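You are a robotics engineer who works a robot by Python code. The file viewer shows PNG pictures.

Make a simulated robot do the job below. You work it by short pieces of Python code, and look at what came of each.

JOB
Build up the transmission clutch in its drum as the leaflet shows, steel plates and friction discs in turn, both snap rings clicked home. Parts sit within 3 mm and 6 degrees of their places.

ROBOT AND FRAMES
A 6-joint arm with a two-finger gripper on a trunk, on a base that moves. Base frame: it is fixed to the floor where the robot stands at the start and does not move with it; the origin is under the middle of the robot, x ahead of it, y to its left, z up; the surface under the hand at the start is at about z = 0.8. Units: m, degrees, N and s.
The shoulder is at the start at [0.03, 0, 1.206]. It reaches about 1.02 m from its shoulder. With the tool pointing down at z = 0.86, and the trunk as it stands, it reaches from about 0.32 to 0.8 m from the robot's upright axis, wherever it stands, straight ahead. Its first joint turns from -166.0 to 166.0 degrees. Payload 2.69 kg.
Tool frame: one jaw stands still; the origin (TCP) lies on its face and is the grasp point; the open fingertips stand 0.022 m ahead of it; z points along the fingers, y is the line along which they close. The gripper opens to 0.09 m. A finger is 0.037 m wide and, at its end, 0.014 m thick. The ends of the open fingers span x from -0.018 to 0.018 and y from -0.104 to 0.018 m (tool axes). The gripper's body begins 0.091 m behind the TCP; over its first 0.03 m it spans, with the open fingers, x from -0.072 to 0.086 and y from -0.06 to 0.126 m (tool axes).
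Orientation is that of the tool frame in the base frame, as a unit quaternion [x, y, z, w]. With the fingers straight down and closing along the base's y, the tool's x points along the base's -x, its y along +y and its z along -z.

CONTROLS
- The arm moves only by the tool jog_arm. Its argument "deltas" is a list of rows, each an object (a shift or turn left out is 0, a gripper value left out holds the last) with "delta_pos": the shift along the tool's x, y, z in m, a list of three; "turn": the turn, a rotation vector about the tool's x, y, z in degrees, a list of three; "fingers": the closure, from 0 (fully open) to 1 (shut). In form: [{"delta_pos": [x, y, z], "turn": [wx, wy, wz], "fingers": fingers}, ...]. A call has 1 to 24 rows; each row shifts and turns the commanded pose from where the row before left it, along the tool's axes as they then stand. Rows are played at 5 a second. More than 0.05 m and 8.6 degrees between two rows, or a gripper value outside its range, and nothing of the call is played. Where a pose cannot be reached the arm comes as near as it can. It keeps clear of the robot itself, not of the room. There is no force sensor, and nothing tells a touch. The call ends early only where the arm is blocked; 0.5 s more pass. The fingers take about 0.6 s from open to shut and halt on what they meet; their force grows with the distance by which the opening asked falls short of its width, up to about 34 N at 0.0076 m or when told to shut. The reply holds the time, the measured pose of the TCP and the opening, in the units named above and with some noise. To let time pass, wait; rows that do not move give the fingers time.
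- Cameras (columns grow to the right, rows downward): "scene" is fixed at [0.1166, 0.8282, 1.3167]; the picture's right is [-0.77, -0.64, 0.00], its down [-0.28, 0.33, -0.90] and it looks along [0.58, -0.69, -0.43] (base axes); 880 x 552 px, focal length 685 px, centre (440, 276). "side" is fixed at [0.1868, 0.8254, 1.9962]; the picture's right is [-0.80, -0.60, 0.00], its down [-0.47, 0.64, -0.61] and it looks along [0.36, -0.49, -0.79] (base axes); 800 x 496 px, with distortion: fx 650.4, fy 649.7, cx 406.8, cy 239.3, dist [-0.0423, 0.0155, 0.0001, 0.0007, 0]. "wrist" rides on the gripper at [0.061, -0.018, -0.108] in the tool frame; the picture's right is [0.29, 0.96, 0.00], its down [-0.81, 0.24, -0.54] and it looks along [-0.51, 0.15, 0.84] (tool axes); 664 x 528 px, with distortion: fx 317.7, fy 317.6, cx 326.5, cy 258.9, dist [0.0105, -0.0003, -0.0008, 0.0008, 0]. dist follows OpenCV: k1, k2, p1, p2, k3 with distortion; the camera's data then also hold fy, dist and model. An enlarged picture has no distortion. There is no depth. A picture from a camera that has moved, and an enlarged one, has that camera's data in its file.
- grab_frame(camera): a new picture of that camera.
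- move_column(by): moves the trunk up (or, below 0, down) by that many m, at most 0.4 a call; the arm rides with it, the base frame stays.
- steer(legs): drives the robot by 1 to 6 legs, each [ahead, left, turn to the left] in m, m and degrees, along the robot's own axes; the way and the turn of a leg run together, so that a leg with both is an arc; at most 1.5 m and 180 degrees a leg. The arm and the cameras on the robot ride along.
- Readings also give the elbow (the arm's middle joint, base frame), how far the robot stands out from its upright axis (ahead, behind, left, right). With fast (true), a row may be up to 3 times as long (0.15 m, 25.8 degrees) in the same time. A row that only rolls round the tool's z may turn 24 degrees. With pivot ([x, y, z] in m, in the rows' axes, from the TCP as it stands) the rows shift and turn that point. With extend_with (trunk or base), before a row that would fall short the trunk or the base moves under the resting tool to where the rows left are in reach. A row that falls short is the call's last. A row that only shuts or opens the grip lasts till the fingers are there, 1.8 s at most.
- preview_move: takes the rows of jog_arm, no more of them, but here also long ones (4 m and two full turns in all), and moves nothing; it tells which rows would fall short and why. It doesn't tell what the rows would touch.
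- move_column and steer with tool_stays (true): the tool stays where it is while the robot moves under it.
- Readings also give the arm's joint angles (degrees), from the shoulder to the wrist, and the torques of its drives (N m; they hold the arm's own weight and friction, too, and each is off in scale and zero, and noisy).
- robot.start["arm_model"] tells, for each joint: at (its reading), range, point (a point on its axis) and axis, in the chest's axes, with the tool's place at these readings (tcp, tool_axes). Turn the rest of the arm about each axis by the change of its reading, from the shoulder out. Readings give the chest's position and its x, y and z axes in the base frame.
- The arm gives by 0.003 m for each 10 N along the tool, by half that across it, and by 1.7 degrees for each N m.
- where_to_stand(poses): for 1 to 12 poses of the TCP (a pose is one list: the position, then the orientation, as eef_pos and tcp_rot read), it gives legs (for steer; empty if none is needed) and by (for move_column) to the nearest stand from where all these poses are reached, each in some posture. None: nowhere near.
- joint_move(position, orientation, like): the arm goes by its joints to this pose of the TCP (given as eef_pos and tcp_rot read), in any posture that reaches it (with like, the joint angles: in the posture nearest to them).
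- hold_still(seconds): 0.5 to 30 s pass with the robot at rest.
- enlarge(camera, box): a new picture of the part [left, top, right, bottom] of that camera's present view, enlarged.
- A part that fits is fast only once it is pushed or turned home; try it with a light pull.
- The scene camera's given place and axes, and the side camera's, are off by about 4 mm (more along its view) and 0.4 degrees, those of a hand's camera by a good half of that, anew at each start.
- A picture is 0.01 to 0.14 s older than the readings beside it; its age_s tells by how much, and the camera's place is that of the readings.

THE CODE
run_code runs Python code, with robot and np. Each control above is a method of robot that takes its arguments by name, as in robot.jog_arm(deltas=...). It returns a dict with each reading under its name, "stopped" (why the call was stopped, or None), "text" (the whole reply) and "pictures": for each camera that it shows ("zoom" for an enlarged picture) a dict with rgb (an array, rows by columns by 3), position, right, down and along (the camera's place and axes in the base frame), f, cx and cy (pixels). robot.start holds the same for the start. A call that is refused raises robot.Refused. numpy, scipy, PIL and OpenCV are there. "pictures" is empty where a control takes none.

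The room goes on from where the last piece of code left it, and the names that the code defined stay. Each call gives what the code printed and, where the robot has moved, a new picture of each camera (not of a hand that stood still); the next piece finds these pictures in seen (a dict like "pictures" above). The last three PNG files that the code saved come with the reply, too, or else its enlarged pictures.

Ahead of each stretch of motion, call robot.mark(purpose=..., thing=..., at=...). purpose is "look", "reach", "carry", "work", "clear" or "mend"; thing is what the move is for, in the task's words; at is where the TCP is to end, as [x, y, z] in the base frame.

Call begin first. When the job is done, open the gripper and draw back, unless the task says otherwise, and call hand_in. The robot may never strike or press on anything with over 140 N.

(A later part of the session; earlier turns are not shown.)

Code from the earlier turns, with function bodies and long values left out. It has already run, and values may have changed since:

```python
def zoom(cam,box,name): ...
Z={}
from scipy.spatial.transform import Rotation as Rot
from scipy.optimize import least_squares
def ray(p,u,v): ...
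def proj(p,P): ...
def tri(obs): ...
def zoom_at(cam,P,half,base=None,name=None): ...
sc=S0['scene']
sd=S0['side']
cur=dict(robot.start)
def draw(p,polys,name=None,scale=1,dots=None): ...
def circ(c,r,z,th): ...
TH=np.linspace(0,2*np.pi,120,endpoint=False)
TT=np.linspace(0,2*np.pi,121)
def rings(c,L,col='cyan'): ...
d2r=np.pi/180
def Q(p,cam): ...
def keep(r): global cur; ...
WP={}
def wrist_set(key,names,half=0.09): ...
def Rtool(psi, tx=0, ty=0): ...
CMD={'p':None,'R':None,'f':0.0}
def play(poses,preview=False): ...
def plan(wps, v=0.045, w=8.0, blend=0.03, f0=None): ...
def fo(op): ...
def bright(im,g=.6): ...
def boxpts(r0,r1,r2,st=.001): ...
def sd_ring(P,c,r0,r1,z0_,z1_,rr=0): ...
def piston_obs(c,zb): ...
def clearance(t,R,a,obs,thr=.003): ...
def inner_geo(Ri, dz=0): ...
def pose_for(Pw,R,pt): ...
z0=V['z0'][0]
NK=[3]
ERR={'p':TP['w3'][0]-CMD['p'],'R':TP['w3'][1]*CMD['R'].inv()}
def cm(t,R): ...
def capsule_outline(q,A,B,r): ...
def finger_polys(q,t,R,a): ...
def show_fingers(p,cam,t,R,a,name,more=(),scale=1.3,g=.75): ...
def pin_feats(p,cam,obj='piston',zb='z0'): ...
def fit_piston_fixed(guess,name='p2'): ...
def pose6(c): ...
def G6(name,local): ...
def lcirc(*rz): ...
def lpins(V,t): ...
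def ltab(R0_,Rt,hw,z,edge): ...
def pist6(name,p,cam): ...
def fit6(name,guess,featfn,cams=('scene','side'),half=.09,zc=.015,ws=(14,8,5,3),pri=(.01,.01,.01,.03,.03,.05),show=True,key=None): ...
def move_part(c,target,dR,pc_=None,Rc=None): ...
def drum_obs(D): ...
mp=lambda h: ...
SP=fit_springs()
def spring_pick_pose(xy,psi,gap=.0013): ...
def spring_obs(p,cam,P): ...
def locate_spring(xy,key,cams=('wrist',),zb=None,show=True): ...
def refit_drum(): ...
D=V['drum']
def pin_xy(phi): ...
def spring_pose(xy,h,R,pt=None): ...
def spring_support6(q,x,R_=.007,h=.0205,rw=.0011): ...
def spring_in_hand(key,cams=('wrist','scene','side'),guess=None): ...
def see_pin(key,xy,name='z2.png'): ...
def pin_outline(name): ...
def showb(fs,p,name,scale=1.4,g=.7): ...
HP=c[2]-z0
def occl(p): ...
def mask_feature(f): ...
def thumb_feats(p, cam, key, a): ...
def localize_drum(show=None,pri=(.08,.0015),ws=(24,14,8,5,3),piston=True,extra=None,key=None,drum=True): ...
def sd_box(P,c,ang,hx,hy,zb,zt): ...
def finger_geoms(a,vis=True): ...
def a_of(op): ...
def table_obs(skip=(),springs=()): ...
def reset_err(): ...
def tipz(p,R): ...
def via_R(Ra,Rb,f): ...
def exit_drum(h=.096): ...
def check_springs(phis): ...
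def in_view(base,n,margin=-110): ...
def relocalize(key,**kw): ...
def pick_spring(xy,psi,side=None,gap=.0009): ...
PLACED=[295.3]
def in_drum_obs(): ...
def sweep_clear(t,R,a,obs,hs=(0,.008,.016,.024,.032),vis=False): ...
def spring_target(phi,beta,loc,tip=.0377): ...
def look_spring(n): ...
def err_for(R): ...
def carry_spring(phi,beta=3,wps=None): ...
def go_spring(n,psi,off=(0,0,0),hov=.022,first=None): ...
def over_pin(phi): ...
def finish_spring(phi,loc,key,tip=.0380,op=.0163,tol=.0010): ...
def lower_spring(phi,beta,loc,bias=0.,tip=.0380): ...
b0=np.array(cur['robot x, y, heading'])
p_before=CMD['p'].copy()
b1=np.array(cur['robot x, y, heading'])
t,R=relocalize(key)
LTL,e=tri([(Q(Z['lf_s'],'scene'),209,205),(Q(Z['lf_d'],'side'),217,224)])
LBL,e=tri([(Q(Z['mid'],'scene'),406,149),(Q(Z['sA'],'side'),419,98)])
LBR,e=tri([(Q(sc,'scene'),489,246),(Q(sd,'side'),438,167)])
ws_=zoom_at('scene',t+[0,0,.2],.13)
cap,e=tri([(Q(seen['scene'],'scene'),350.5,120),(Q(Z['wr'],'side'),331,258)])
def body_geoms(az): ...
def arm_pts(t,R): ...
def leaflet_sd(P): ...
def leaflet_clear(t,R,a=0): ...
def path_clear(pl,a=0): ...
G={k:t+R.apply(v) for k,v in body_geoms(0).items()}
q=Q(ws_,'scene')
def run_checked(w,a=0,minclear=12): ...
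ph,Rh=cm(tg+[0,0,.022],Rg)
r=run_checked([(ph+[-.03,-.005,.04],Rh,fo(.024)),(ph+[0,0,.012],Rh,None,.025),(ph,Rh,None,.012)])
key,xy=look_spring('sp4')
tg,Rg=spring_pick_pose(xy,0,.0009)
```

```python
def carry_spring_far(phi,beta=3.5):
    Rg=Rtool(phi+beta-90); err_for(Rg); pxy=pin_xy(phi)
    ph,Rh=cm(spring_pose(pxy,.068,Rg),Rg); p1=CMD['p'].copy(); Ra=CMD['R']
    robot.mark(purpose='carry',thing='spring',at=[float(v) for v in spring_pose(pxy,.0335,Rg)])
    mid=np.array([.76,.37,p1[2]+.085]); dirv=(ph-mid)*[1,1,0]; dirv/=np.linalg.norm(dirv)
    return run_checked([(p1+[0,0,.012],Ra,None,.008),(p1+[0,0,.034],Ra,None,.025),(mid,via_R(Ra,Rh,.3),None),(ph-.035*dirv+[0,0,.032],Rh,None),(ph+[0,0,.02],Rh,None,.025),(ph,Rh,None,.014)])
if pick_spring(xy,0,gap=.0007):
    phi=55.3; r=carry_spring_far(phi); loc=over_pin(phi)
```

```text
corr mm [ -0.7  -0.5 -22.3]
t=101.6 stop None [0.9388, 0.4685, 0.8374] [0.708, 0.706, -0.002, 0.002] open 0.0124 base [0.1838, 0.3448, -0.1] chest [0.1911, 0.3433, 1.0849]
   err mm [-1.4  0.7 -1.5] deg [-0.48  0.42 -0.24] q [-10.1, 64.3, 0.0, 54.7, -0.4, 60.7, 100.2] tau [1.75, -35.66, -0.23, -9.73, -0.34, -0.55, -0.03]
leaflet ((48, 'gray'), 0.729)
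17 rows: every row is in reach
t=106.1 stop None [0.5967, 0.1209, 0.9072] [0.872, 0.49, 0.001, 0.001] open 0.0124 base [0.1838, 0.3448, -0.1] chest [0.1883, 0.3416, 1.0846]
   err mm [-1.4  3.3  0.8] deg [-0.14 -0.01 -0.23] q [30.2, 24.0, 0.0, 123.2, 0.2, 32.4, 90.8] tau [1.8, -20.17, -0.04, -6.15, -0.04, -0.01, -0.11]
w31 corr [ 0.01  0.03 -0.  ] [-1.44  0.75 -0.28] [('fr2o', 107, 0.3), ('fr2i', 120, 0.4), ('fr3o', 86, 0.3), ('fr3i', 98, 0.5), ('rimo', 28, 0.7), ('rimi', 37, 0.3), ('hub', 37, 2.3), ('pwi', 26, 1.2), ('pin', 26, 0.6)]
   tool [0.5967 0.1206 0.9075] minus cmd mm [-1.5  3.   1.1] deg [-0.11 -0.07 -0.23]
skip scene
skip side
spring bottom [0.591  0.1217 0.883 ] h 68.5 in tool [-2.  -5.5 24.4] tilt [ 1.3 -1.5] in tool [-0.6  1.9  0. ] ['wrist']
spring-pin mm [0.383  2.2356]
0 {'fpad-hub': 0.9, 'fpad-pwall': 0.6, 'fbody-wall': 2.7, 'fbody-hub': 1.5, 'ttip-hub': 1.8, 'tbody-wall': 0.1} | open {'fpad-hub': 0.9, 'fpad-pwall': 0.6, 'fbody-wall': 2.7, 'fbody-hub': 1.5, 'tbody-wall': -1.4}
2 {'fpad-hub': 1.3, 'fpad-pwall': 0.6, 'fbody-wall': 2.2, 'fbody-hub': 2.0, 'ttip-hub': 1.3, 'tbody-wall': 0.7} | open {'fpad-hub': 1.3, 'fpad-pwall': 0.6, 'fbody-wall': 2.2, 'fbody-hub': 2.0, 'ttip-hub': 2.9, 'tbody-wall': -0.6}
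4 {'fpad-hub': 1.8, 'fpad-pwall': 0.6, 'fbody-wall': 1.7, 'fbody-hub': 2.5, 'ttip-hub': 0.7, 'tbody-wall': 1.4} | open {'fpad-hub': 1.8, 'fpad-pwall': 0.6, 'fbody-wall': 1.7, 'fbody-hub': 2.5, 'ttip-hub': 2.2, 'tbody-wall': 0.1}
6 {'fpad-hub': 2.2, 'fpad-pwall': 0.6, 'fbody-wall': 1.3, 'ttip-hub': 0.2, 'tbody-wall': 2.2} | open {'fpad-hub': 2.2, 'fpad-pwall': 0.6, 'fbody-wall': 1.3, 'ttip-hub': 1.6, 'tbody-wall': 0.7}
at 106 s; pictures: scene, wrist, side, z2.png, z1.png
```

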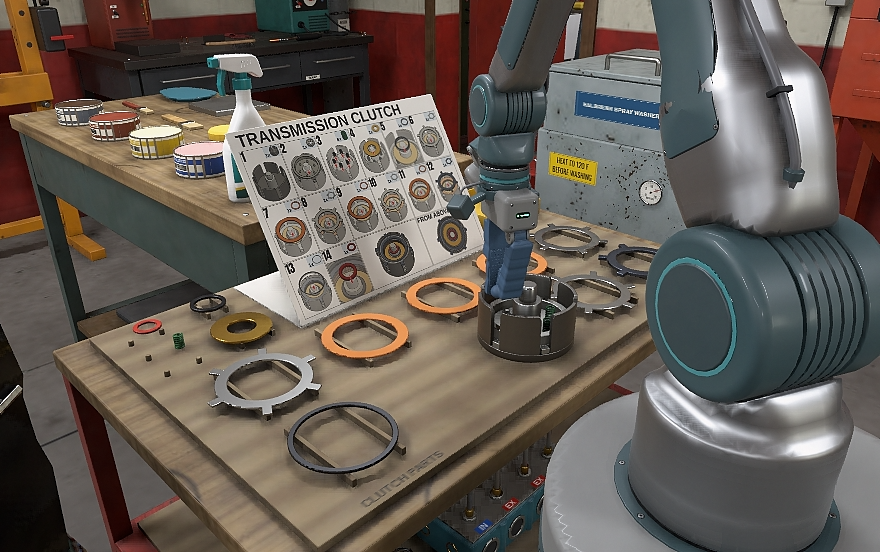

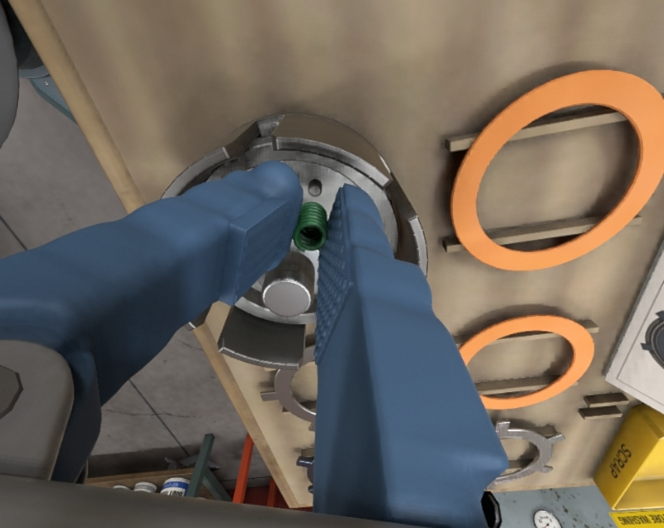

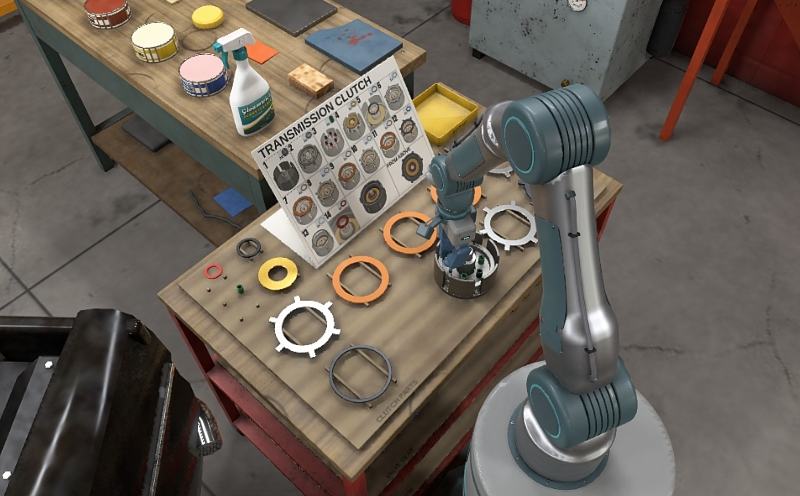

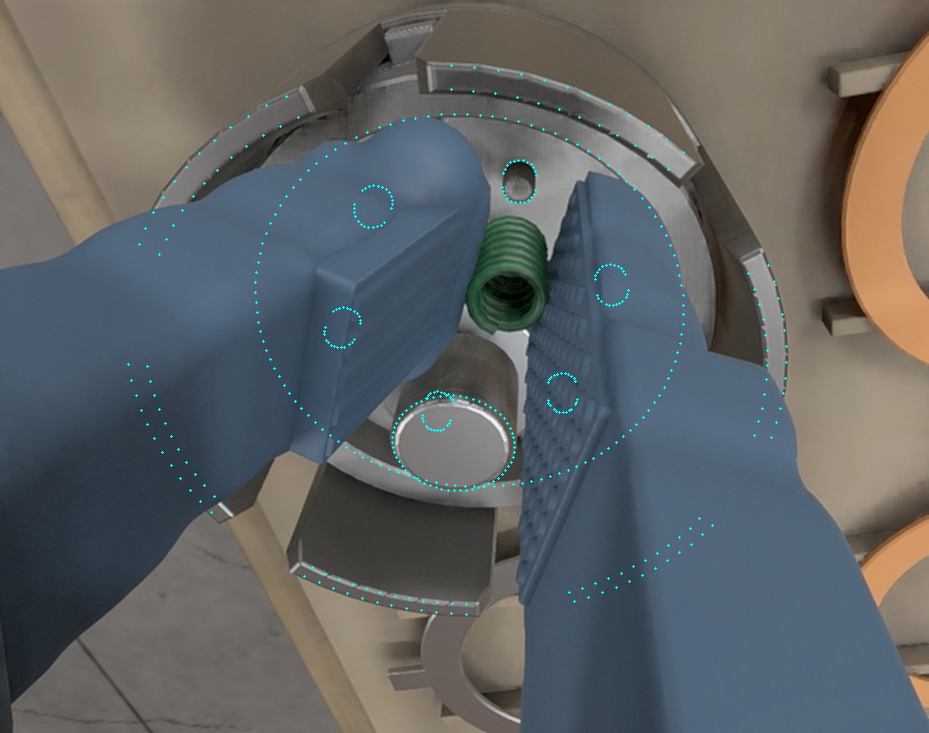

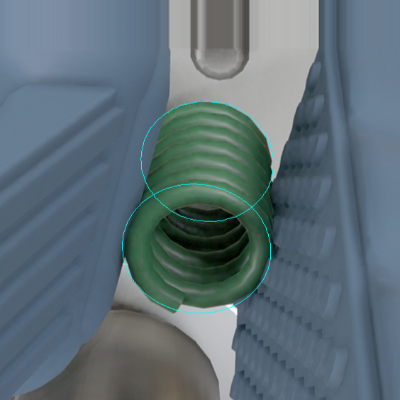

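```python
robot.mark(purpose='carry',thing='spring',at=[float(v) for v in spring_target(phi,3.5,loc,.0383)[0]])
ok=lower_spring(phi,3.5,loc,bias=.0002,tip=.0383); print(ok,PLACED)
```

```text
t=107.3 stop None [0.597, 0.1157, 0.8721] [0.872, 0.489, -0.003, 0.001] open 0.0124 base [0.1838, 0.3449, -0.1] chest [0.1886, 0.3413, 1.0845]
   err mm [-1.   0.2  0.1] deg [-0.38  0.17 -0.46] q [30.5, 28.4, 0.0, 123.4, -0.7, 28.1, 91.3] tau [2.2, -22.03, -0.04, -5.28, -0.15, -0.15, -0.11]
w32 corr [-0.   -0.02  0.02] [-0.63  0.31  0.21] [('fr2o', 78, 0.4), ('fr2i', 87, 0.3), ('fr3o', 88, 0.3), ('fr3i', 102, 0.3), ('rimo', 28, 0.8), ('rimi', 36, 0.7), ('hub', 37, 1.2), ('pwi', 14, 2.5), ('pin', 17, 0.7)]
   tool [0.5959 0.1166 0.8733] minus cmd mm [-2.   1.1  1.3] deg [-0.29  0.23 -0.43]
pin-spring mm [0.5831 1.8139] h 34.4 tip 38.5
t=107.9 stop None [0.5962, 0.1183, 0.8724] [0.872, 0.49, -0.004, 0.001] open 0.0124 base [0.1838, 0.3449, -0.1] chest [0.1885, 0.3414, 1.0846]
   err mm [-2.2  1.3  0.8] deg [-0.44  0.27 -0.36] q [30.3, 28.4, 0.0, 123.5, -0.7, 28.0, 91.6] tau [1.76, -21.59, -0.17, -5.03, -0.11, -0.14, -0.09]
w33 corr [ 0.01 -0.01 -0.01] [-0.64  0.37 -0.95] [('fr2o', 79, 0.3), ('fr2i', 87, 0.2), ('fr3o', 88, 0.3), ('fr3i', 102, 0.3), ('rimo', 27, 0.6), ('rimi', 31, 0.6), ('hub', 39, 1.4), ('pwi', 12, 2.5), ('pin', 15, 0.8)]
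   tool [0.5964 0.1187 0.8731] minus cmd mm [-2.1  1.7  1.6] deg [-0.34  0.24 -0.38]
pin-spring mm [ 0.1359 -0.2311] h 34.2 tip 38.3
t=108.8 stop None [0.5964, 0.1183, 0.8721] [0.872, 0.49, -0.002, 0.0] open 0.0163 base [0.1838, 0.3449, -0.1] chest [0.1885, 0.3414, 1.0845]
   err mm [-2.   1.3  0.5] deg [-0.23  0.13 -0.36] q [30.3, 28.5, 0.0, 123.4, -0.7, 28.1, 91.5] tau [1.9, -20.86, -0.24, -5.59, -0.12, 0.01, -0.14]
True [295.3, 235.3, 175.3, 115.3, 55.3]
at 109 s; pictures: scene, wrist, side, z2.png, z1.png
```

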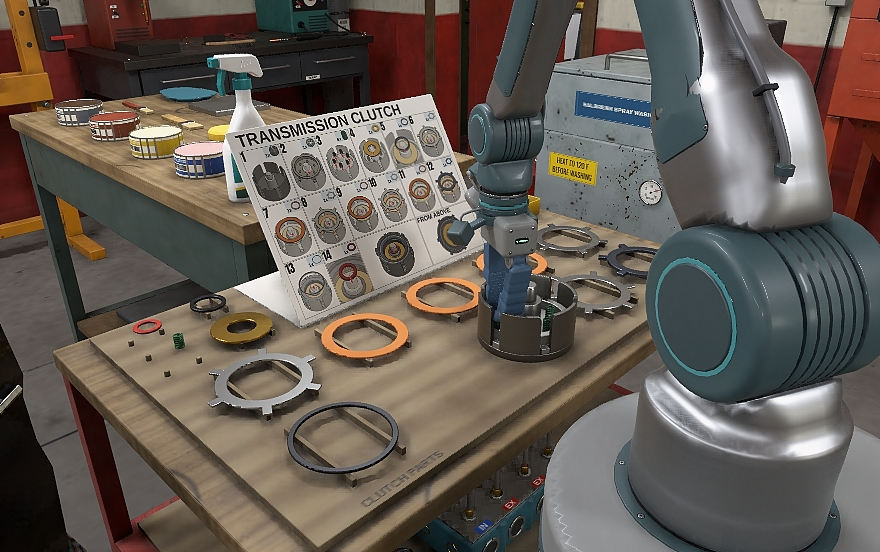

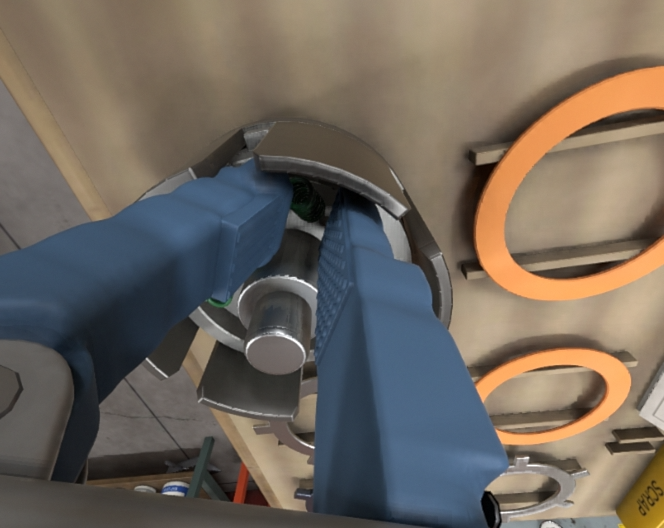

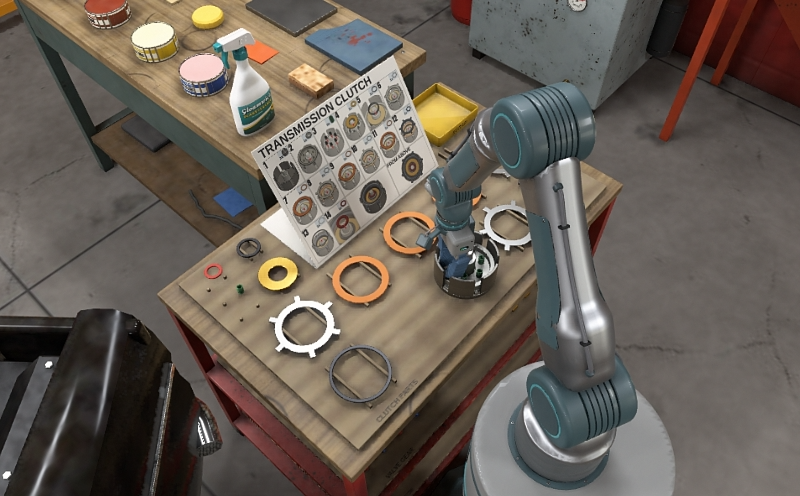

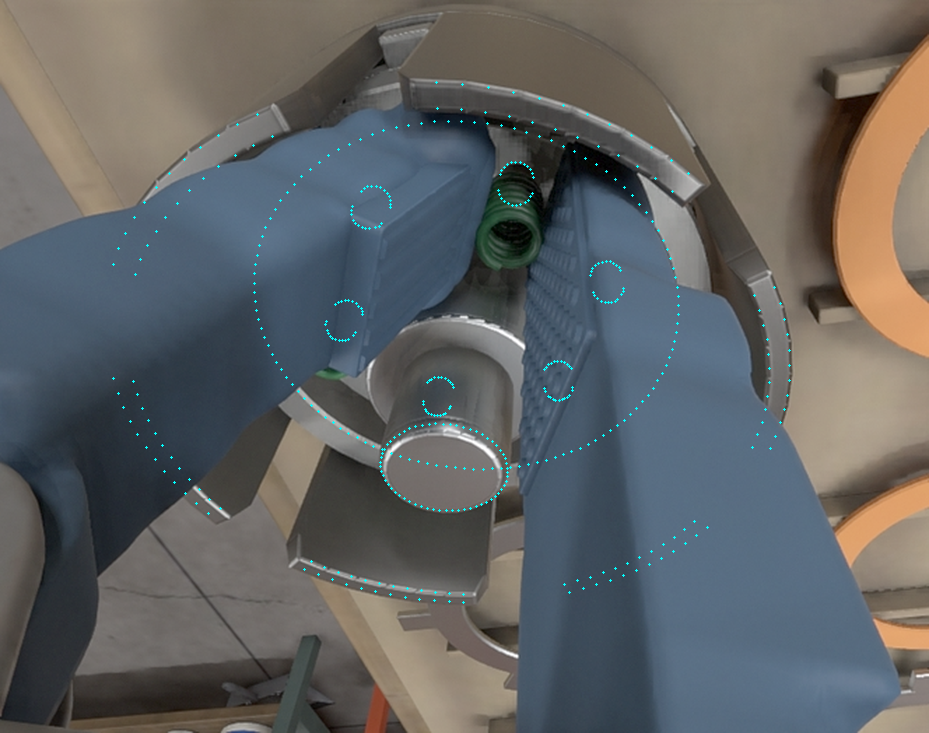

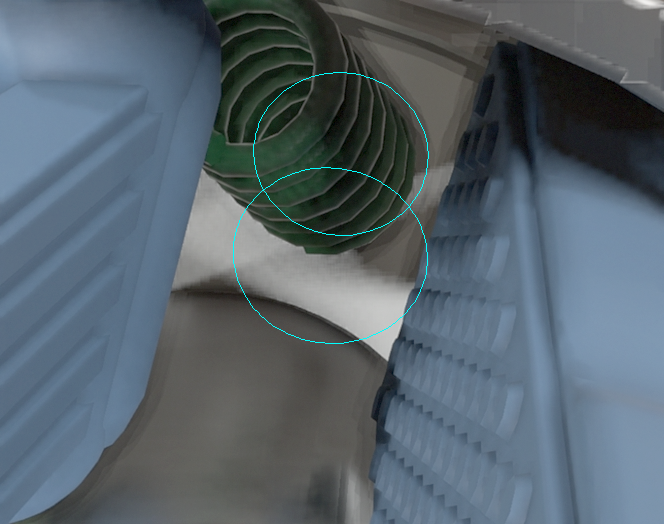

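```python
key='w33'; pxy=pin_xy(phi)
w=robot.grab_frame(camera='wrist')['pictures']['wrist']; w['pk']=key; p=zoom_at('wrist',np.r_[pxy,z0+.035],.035,base=w); p['pk']=key; q=dict(Q(p,'wrist')); q['rgb']=bright(p['rgb'])
draw(q,rings(pxy,[(.007,z0+HP+.011),(.007,z0+HP+.0295)])+rings(pxy,[(.003,z0+.031)],'red'),'z1.png',1.4)
p=zoom_at('side',np.r_[D[:2],z0+.04],.07); q=dict(Q(p,'side')); q['rgb']=bright(p['rgb'],.75); draw(q,rings(pxy,[(.007,z0+HP+.011),(.007,z0+HP+.0295)]),'z2.png',1.3)
p=zoom_at('scene',np.r_[D[:2],z0+.04],.07); q=dict(Q(p,'scene')); q['rgb']=bright(p['rgb'],.75); draw(q,rings(pxy,[(.007,z0+HP+.011),(.007,z0+HP+.0295)]),'z3.png',1.3)
```

```text
at 109 s; pictures: z1.png, z2.png, z3.png
```

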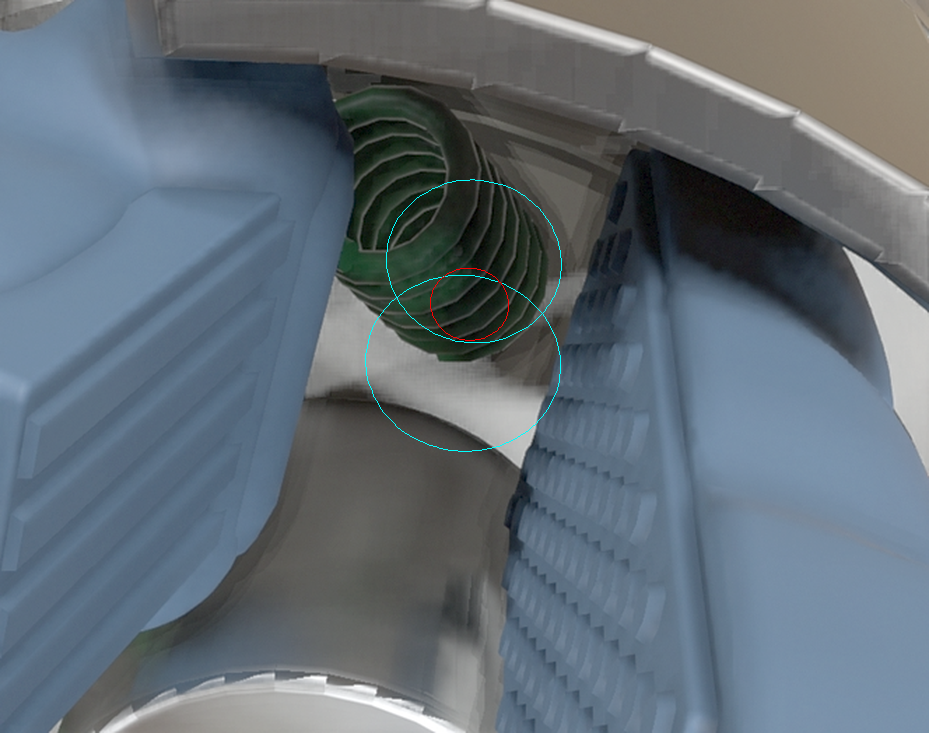

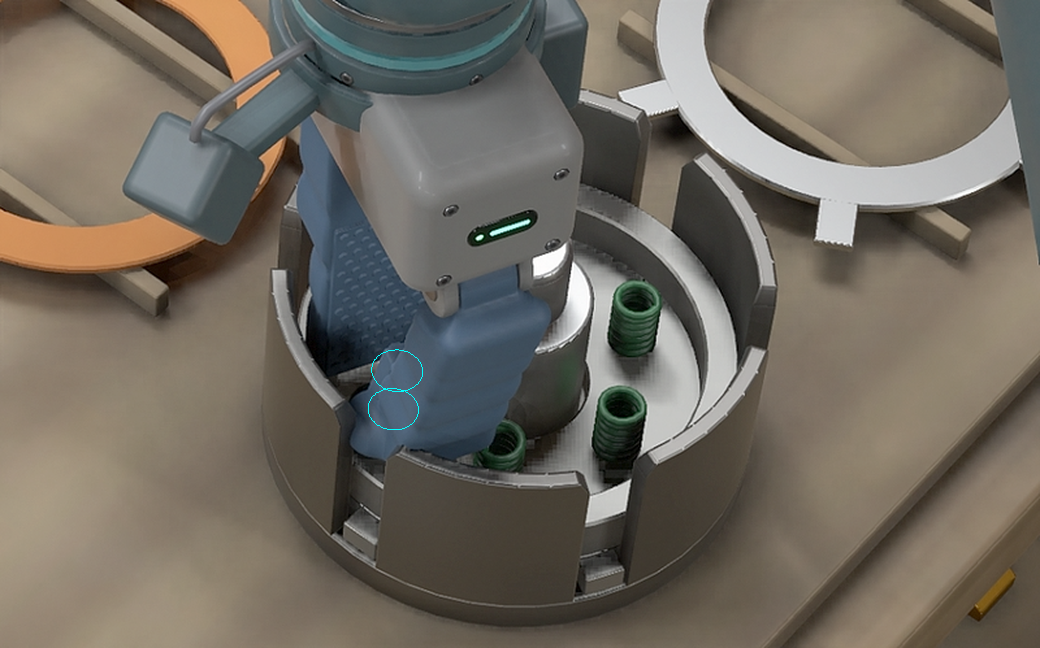

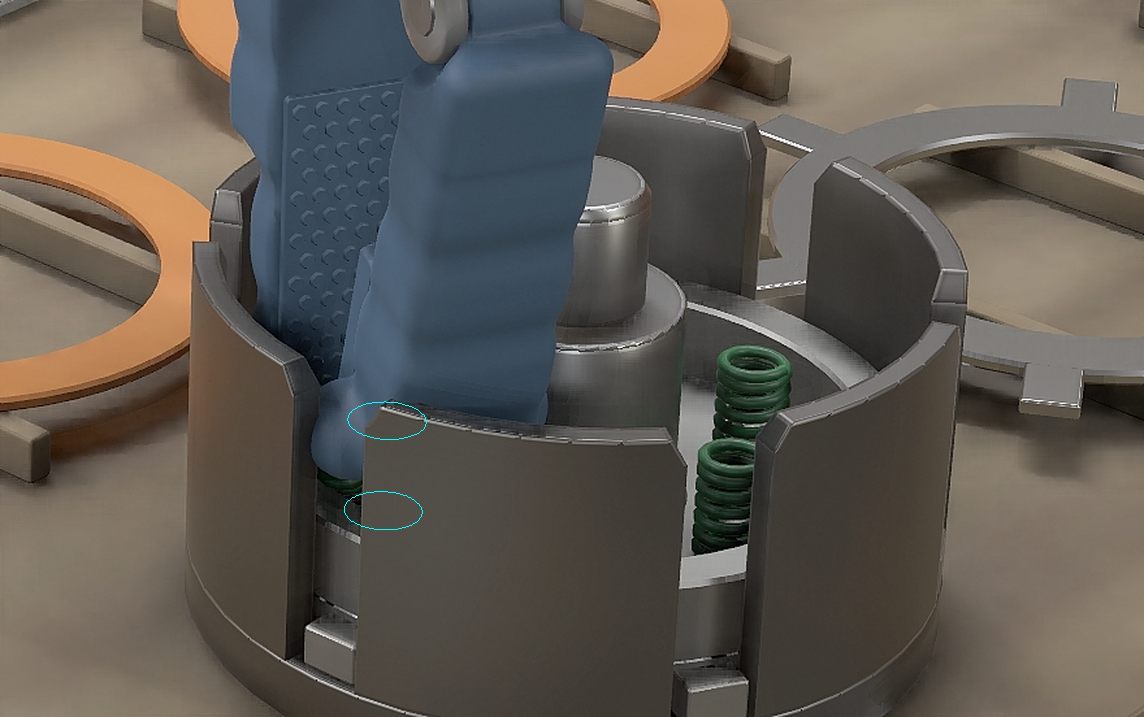

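```python
p=zoom_at('wrist',np.r_[pxy,z0+.035]+[.003,.005,0],.02,base=w); p['pk']=key; q=dict(Q(p,'wrist')); q['rgb']=bright(p['rgb'],.45); PZ=q
print(p['rgb'].shape,p['f'])
draw(q,rings(pxy,[(.003,z0+.031)],'red'),'z1.png',1.6)
p=zoom_at('scene',np.r_[pxy,z0+.04],.02); q=dict(Q(p,'scene')); q['rgb']=bright(p['rgb'],.55); PS=q; draw(q,rings(pxy,[(.003,z0+.031)],'red'),'z2.png',1.3)
```

```text
(524, 664, 3) 1891.3
at 109 s; pictures: z1.png, z2.png
```

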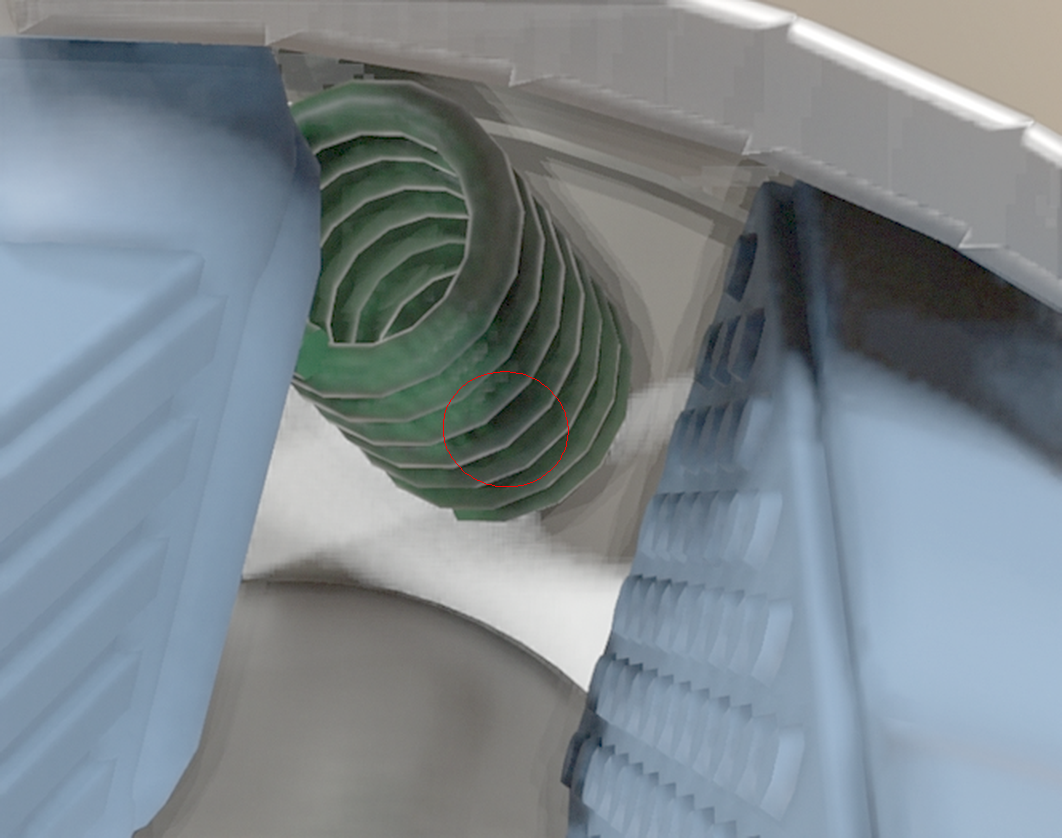

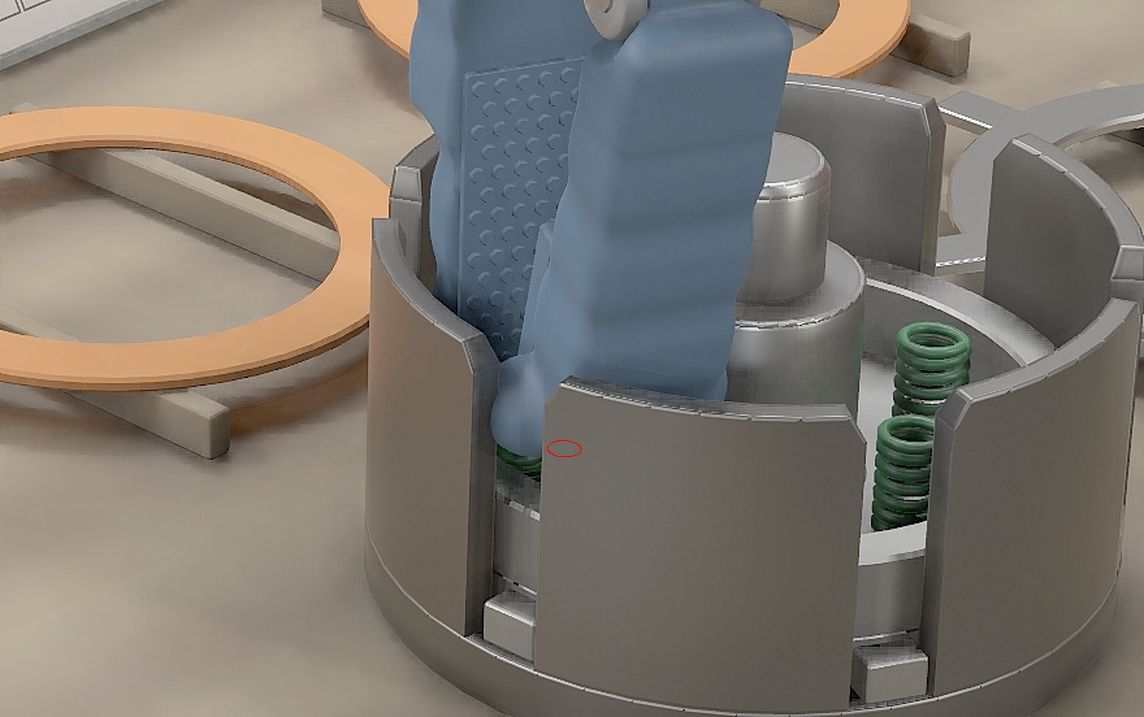

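```python
top_o=[(292,105),(345,83),(385,80),(425,88),(470,112),(500,148),(515,175),(525,220),(515,280),(485,335),(450,368),(400,393),(345,398),(300,380)]
top_i=[(315,152),(365,133),(405,135),(435,150),(460,180),(468,220),(463,260),(445,295),(415,325),(380,342),(340,345)]
bot=[(630,370),(627,410),(608,455),(565,495),(520,517),(490,521),(455,519)]
sides=[(560,235),(590,280),(615,320),(330,420),(360,452),(390,480),(420,498)]
def rays(q,L,s): return [ray(q,u/s,v/s) for u,v in L]
Rr_=[rays(PZ,L,1.6) for L in(top_o,top_i,bot,sides)]
def fsp(x,L=.0207,rm=.0059,rw=.0011):
    Rr=Rot.from_rotvec([x[3],x[4],0]); n=Rr.apply([0,0,1]); o=[]
    def rad(rs,z):
        c=x[:3]+n*z; out=[]
        C=c+Rr.apply(circ((0,0),rm,0,np.linspace(0,2*np.pi,360)))
        for O,d in rs:
            P=O+d*((c-O)@n)/(d@n); sg=np.sign(np.linalg.norm(P-c)-rm); v=C-O; out.append(sg*np.linalg.norm(v-np.outer(v@d,d),axis=1).min())
        return np.array(out)
    o+=list(rad(Rr_[0],L-rw-.001)-rw); o+=list(rad(Rr_[1],L-rw-.001)+rw); o+=list(rad(Rr_[2],rw+.0005)-rw)
    for O,d in Rr_[3]:
        m=np.cross(d,n); o.append(abs((O-x[:3])@m)/np.linalg.norm(m)-rm-rw)
    return np.array(o)*1000
for h0 in(.026,.03):
    s=least_squares(fsp,np.r_[pxy,z0+h0,-.4,.1],x_scale=[1e-3]*3+[.05]*2,diff_step=1e-4,loss='soft_l1',f_scale=.2); x=s.x; n=Rot.from_rotvec([x[3],x[4],0]).apply([0,0,1])
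    print('bottom-pin',((x[:3]-np.r_[pxy,z0])*1000).round(1),'tilt',np.degrees(np.arccos(n[2])),'az',np.degrees(np.arctan2(n[1],n[0])),'top',((x[:3]+.0207*n-np.r_[pxy,z0])*1000).round(1),'rms',np.sqrt(np.mean(s.fun**2)))
for h0 in(.024,.026,.028,.030,.032,.034):
    s=least_squares(lambda y:fsp(np.r_[y[:2],z0+h0,y[2:]]),np.r_[pxy,-.4,.1],x_scale=[1e-3]*2+[.05]*2,diff_step=1e-4,loss='soft_l1',f_scale=.2); y=s.x; xx=np.r_[y[:2],z0+h0,y[2:]]; n=Rot.from_rotvec([xx[3],xx[4],0]).apply([0,0,1])
    print('bottom-pin',((xx[:3]-np.r_[pxy,z0])*1000).round(1),'tilt %.1f'%np.degrees(np.arccos(n[2])),'az %.1f'%np.degrees(np.arctan2(n[1],n[0])),'top',((xx[:3]+.0207*n-np.r_[pxy,z0])*1000).round(1),'rms %.3f'%np.sqrt(np.mean(s.fun**2)))
Rr=Rot.from_rotvec([x[3],x[4],0]); pol=[(x[:3]+Rr.apply(circ((0,0),.007,z,TT)),'cyan') for z in(.0015,.0186)]
draw(PZ,pol+rings(pxy,[(.003,z0+.031)],'red'),'z1.png',1.3); draw(PS,pol,'z2.png',1.3); XS=x.copy()
```

```text
bottom-pin [ 0.1  1.5 29.5] tilt 46.139919100194795 az 96.66285763116204 top [-1.6 16.3 43.9] rms 0.20401577432073992
bottom-pin [ 23.5  44.3 152.1] tilt 21.334123273359452 az 98.83806477044301 top [ 22.4  51.8 171.3] rms 1.087967625090538
bottom-pin [-0.7 -1.2 24. ] tilt 47.9 az 96.5 top [-2.5 14.1 37.9] rms 0.313
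bottom-pin [-0.4 -0.2 26. ] tilt 47.2 az 96.6 top [-2.2 14.9 40.1] rms 0.242
bottom-pin [-0.1  0.8 28. ] tilt 46.6 az 96.6 top [-1.9 15.7 42.2] rms 0.204
bottom-pin [ 0.2  1.7 30. ] tilt 46.0 az 96.7 top [-1.6 16.5 44.4] rms 0.209
bottom-pin [ 0.5  2.5 32. ] tilt 45.5 az 96.7 top [-1.3 17.2 46.5] rms 0.251
bottom-pin [ 0.7  3.4 34. ] tilt 44.8 az 96.7 top [-1.  17.9 48.7] rms 0.314
at 109 s; pictures: z1.png, z2.png
```

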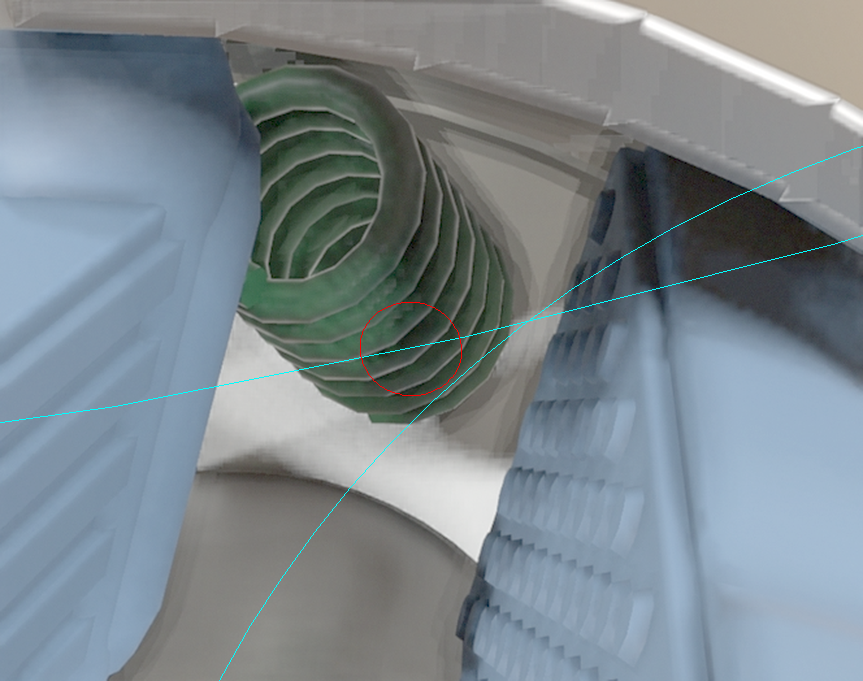

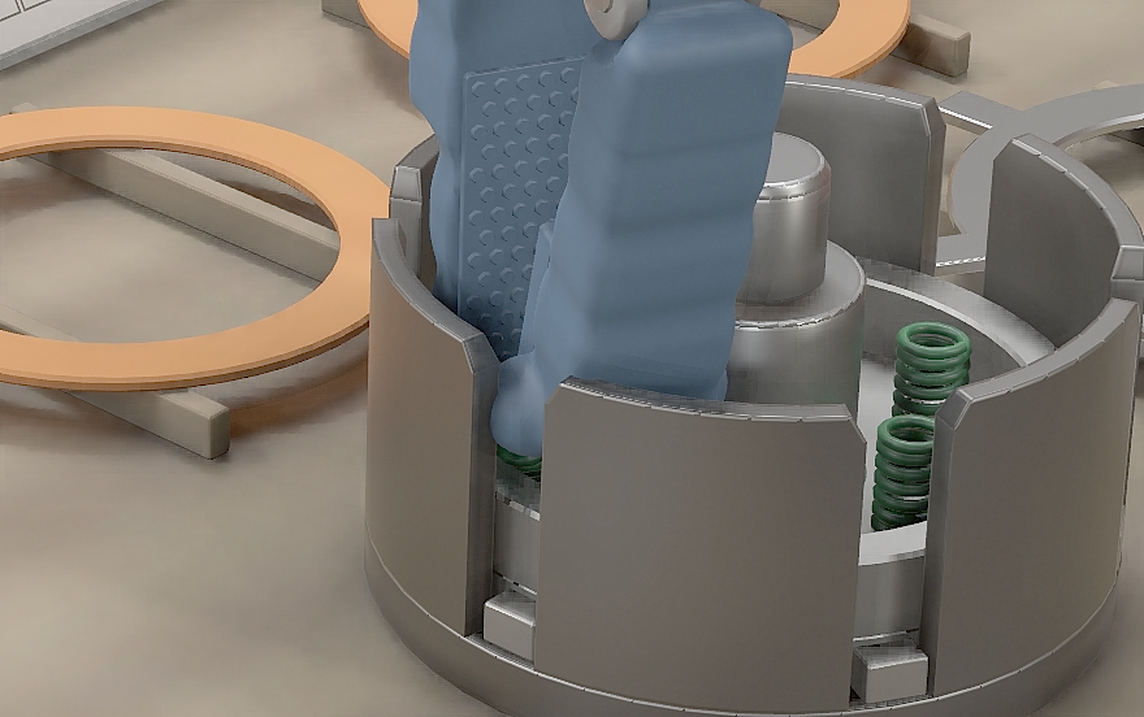

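```python
PLACED.remove(55.3)
s=least_squares(lambda y:fsp(np.r_[y[:2],z0+.028,y[2:]]),np.r_[pxy,-.4,.1],x_scale=[1e-3]*2+[.05]*2,diff_step=1e-4,loss='soft_l1',f_scale=.2); y=s.x; XS=np.r_[y[:2],z0+.028,y[2:]]
def sd_spring(P,x):
    L=Rot.from_rotvec([x[3],x[4],0]).inv().apply(P-x[:3]); return sd_ring(L,(0,0),0,.007,0,.0207)
def nudge_pose(psi,s,lat,h,pxy=pxy):
    # pad's back bottom edge s from the pin along the lean direction, finger's +x end lat beyond the spring's axis
    R=Rtool(psi); ey=R.apply([0,1,0]); ex=R.apply([1,0,0]); u=np.array([np.cos(96.6*d2r),np.sin(96.6*d2r),0])
    return pose_for(np.r_[pxy,z0+h]+s*u+lat*ex,R,[.019,.012,.0203]),R
ob=in_drum_obs(); ob['tilted']=lambda P:sd_spring(P,XS)
for psi in(-75,-83,-95):
    for s_,lat in((.0165,.005),(.0155,.006),(.0145,.007)):
        t_,R_=nudge_pose(psi,s_,lat,.0435); print(psi,s_,lat,clearance(t_,R_,a_of(.038),ob,.004))
for s_ in(.008,.003,0):
    t_,R_=nudge_pose(-83,s_,.006,.045); print(s_,clearance(t_,R_,a_of(.038),in_drum_obs(),.004))
Rr=Rot.from_rotvec([XS[3],XS[4],0]); pol=[(XS[:3]+Rr.apply(circ((0,0),.007,z,TT)),'cyan') for z in(.0015,.005,.009,.013,.0186)]
draw(PZ,pol[::4]+rings(pxy,[(.003,z0+.031)],'red'),'z1.png',1.0); im=draw(PS,pol,None,3); im.crop((1000,850,1500,1250)).resize((1000,800)).save('z2.png')
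```

```text
-75 0.0165 0.005 {'fpad-wall': 3.8, 'fpad-s115': 0.7, 'fpad-tilted': 0.3, 'fbody-tilted': 2.5}
-75 0.0155 0.006 {'fpad-s115': 0.7, 'fpad-tilted': -0.4, 'fbody-tilted': 2.7}
-75 0.0145 0.007 {'fpad-s115': 0.7, 'fpad-tilted': -1.0, 'fbody-tilted': 2.5}
-83 0.0165 0.005 {'fpad-wall': 3.7, 'fpad-s115': 2.6, 'fpad-tilted': 1.0, 'fbody-tilted': 2.5}
-83 0.0155 0.006 {'fpad-s115': 2.2, 'fpad-tilted': 0.3, 'fbody-tilted': 2.7}
-83 0.0145 0.007 {'fpad-s115': 2.0, 'fpad-tilted': -0.5, 'fbody-tilted': 2.5}
-95 0.0165 0.005 {'fpad-wall': 3.8, 'fpad-tilted': 0.3, 'fbody-tilted': 2.5}
-95 0.0155 0.006 {'fpad-tilted': -0.6, 'fbody-tilted': 2.7}
-95 0.0145 0.007 {'fpad-tilted': -1.2, 'fbody-tilted': 2.5}
0.008 {'fpad-s115': 2.2}
0.003 {'fpad-s115': 2.2, 'fbody-hub': 2.2}
0 {'fpad-s115': 2.2, 'fbody-hub': -0.8}
at 109 s; pictures: z1.png, z2.png
```

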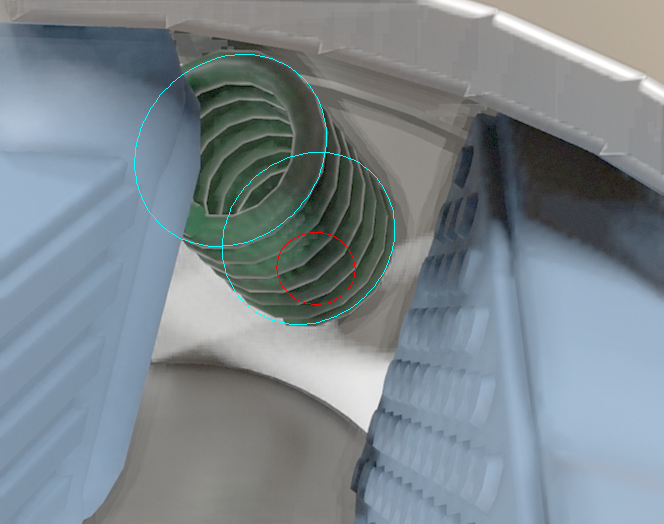

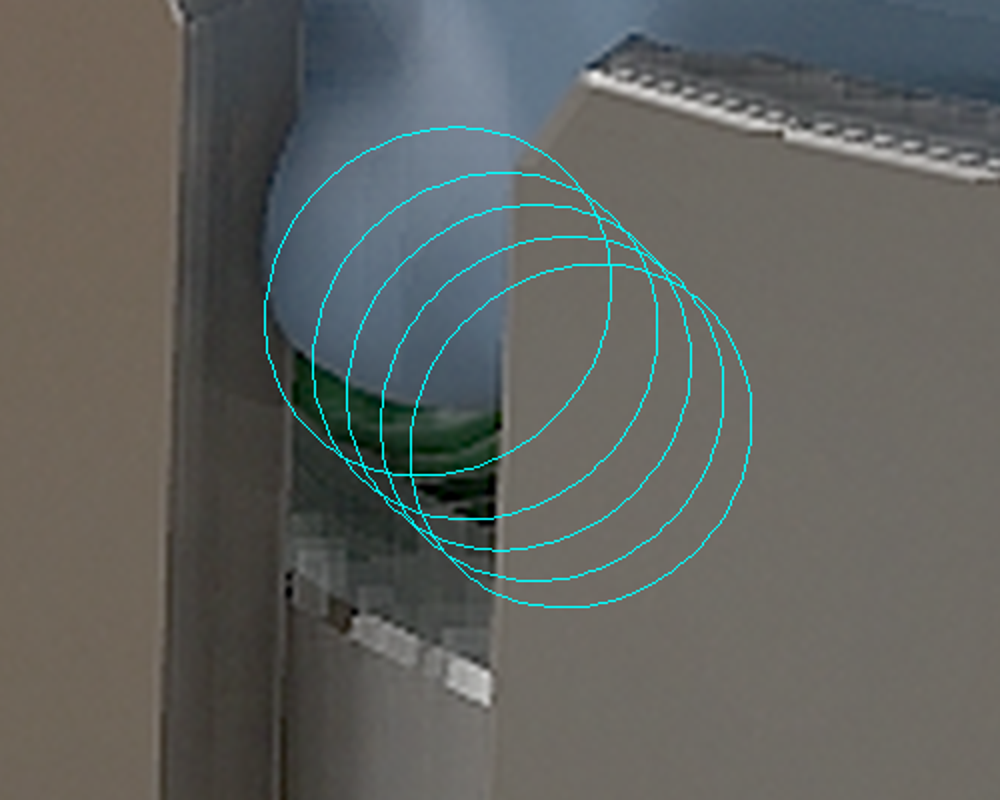

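```python
tg,Rg=nudge_pose(-83,.017,.007,.0435); print(clearance(tg,Rg,a_of(.038),ob,.005))
ph,Rh=cm(tg+[0,0,.032],Rg); p0=CMD['p'].copy(); R0c=CMD['R']
robot.mark(purpose='mend',thing='tilted spring',at=[float(v) for v in tg])
wps=[(p0+[0,0,.008],R0c,None,.01),(p0+[0,0,.040],R0c,None,.03),((p0+ph)/2*[1,1,0]+[0.002,0.004,p0[2]+.043],via_R(R0c,Rh,.5),fo(.03)),(ph,Rh,fo(.038))]
pl=plan(wps)
for p_,R_,f_ in pl: print(round(tipz(p_,R_)*1000,1),None if f_ is None else round((1-f_)*90.3,1),clearance(p_+ERR['p'],ERR['R']*R_,a_of((1-(f_ or CMD['f']))*.0903),ob,.003))
play(pl,True)
```

```text
{'fpad-wall': 2.3, 'fpad-s115': 3.9, 'fpad-tilted': 1.4, 'fbody-wall': 3.7, 'fbody-tilted': 2.6}
41.5 16.3 {'fpad-hub': 1.7, 'fbody-wall': 1.7, 'fbody-hub': 2.4, 'ttip-hub': 2.8, 'tbody-wall': 0.1, 'tcap-wall': 0.5, 'tcap-hub': 2.0}
61.7 16.3 {'fpad-hub': 2.7, 'fbody-wall': 1.8}
76.9 20.2 {}
78.0 24.2 {}
78.9 28.2 {}
79.4 31.2 {}
78.1 33.5 {}
76.4 35.9 {}
74.7 38.0 {}
73.9 38.0 {}
10 rows: every row is in reach
at 109 s; pictures: scene, wrist, side
```

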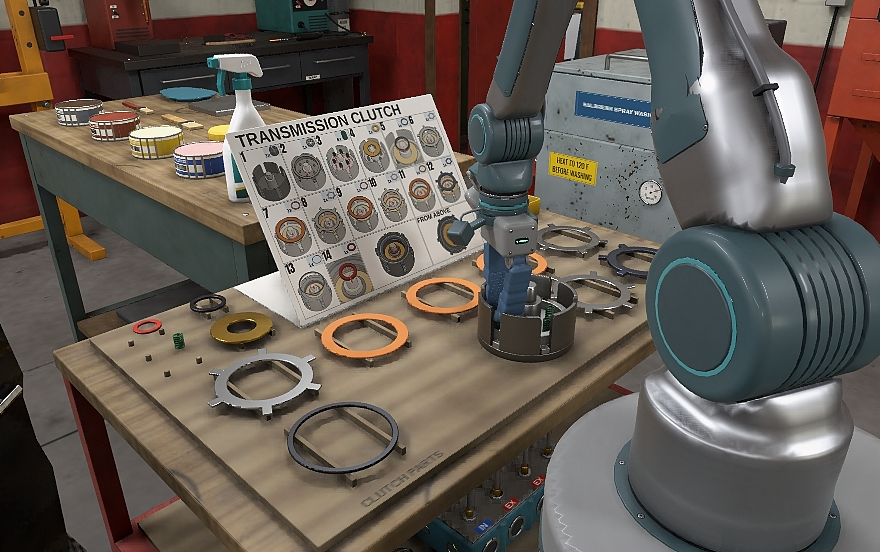

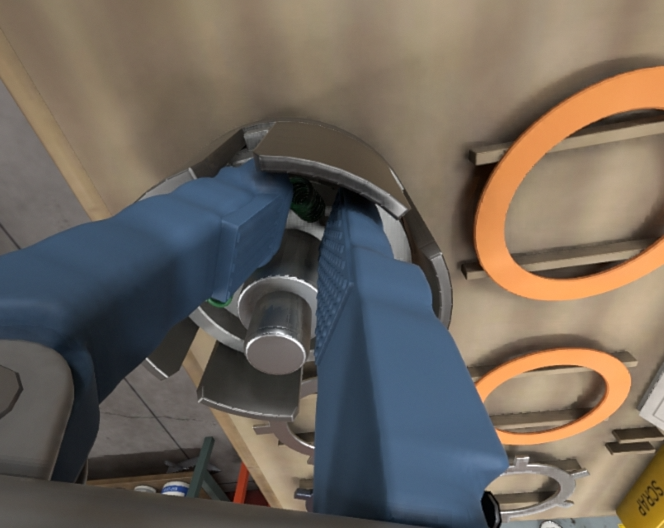

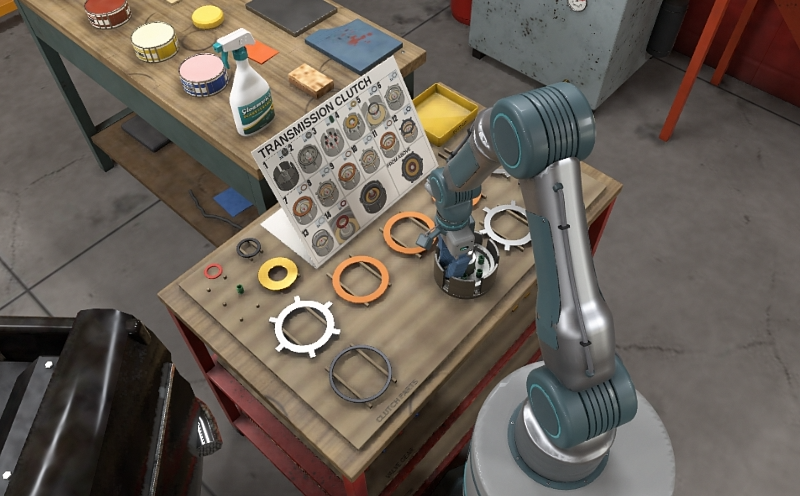

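```python
pl2=[(p_,R_,(None if i<3 else fo(np.interp(i,[2,8],[.0163,.038])))) for i,(p_,R_,f_) in enumerate(pl)]
r=play(pl2)
key,t,R=localize_drum(show='z2.png')
pol=[(XS[:3]+Rr.apply(circ((0,0),.007,z,TT)),'cyan') for z in(.0015,.0186)]
p=zoom_at('wrist',XS[:3]+[0,.005,.01],.03,base=WP[key]['full']); p['pk']=key; q=dict(Q(p,'wrist')); q['rgb']=bright(p['rgb'],.5); draw(q,pol,'z1.png',1.2)
p=zoom_at('side',np.r_[pxy,z0+.04],.02); q=dict(Q(p,'side')); q['rgb']=bright(p['rgb'],.6); draw(q,pol,'z3.png',1.3)
```

```text
t=111.3 stop None [0.5759, 0.1456, 0.9104] [0.998, 0.062, 0.001, -0.002] open 0.0376 base [0.1838, 0.3448, -0.1] chest [0.1883, 0.3416, 1.0845]
   err mm [-1.4  0.5  1.7] deg [-0.1   0.14 -0.27] q [28.8, 20.9, 0.0, 128.5, 0.6, 30.4, 143.5] tau [1.55, -19.04, 0.0, -5.37, -0.16, 0.05, -0.07]
w34 corr [ 0.04 -0.04  0.  ] [-1.08  0.11 -0.42] [('fr2o', 33, 0.6), ('fr2i', 31, 0.7), ('st2o', 37, 1.6), ('st2i', 61, 0.7), ('st2t0', 11, 0.6), ('rimo', 48, 1.0), ('rimi', 55, 0.6), ('hub', 6, 0.9), ('pwi', 69, 1.1), ('pin', 26, 1.4)]
   tool [0.5751 0.1472 0.91  ] minus cmd mm [-2.2  2.1  1.3] deg [-0.15  0.02 -0.33]
at 111 s; pictures: scene, wrist, side, z2.png, z1.png, z3.png
```

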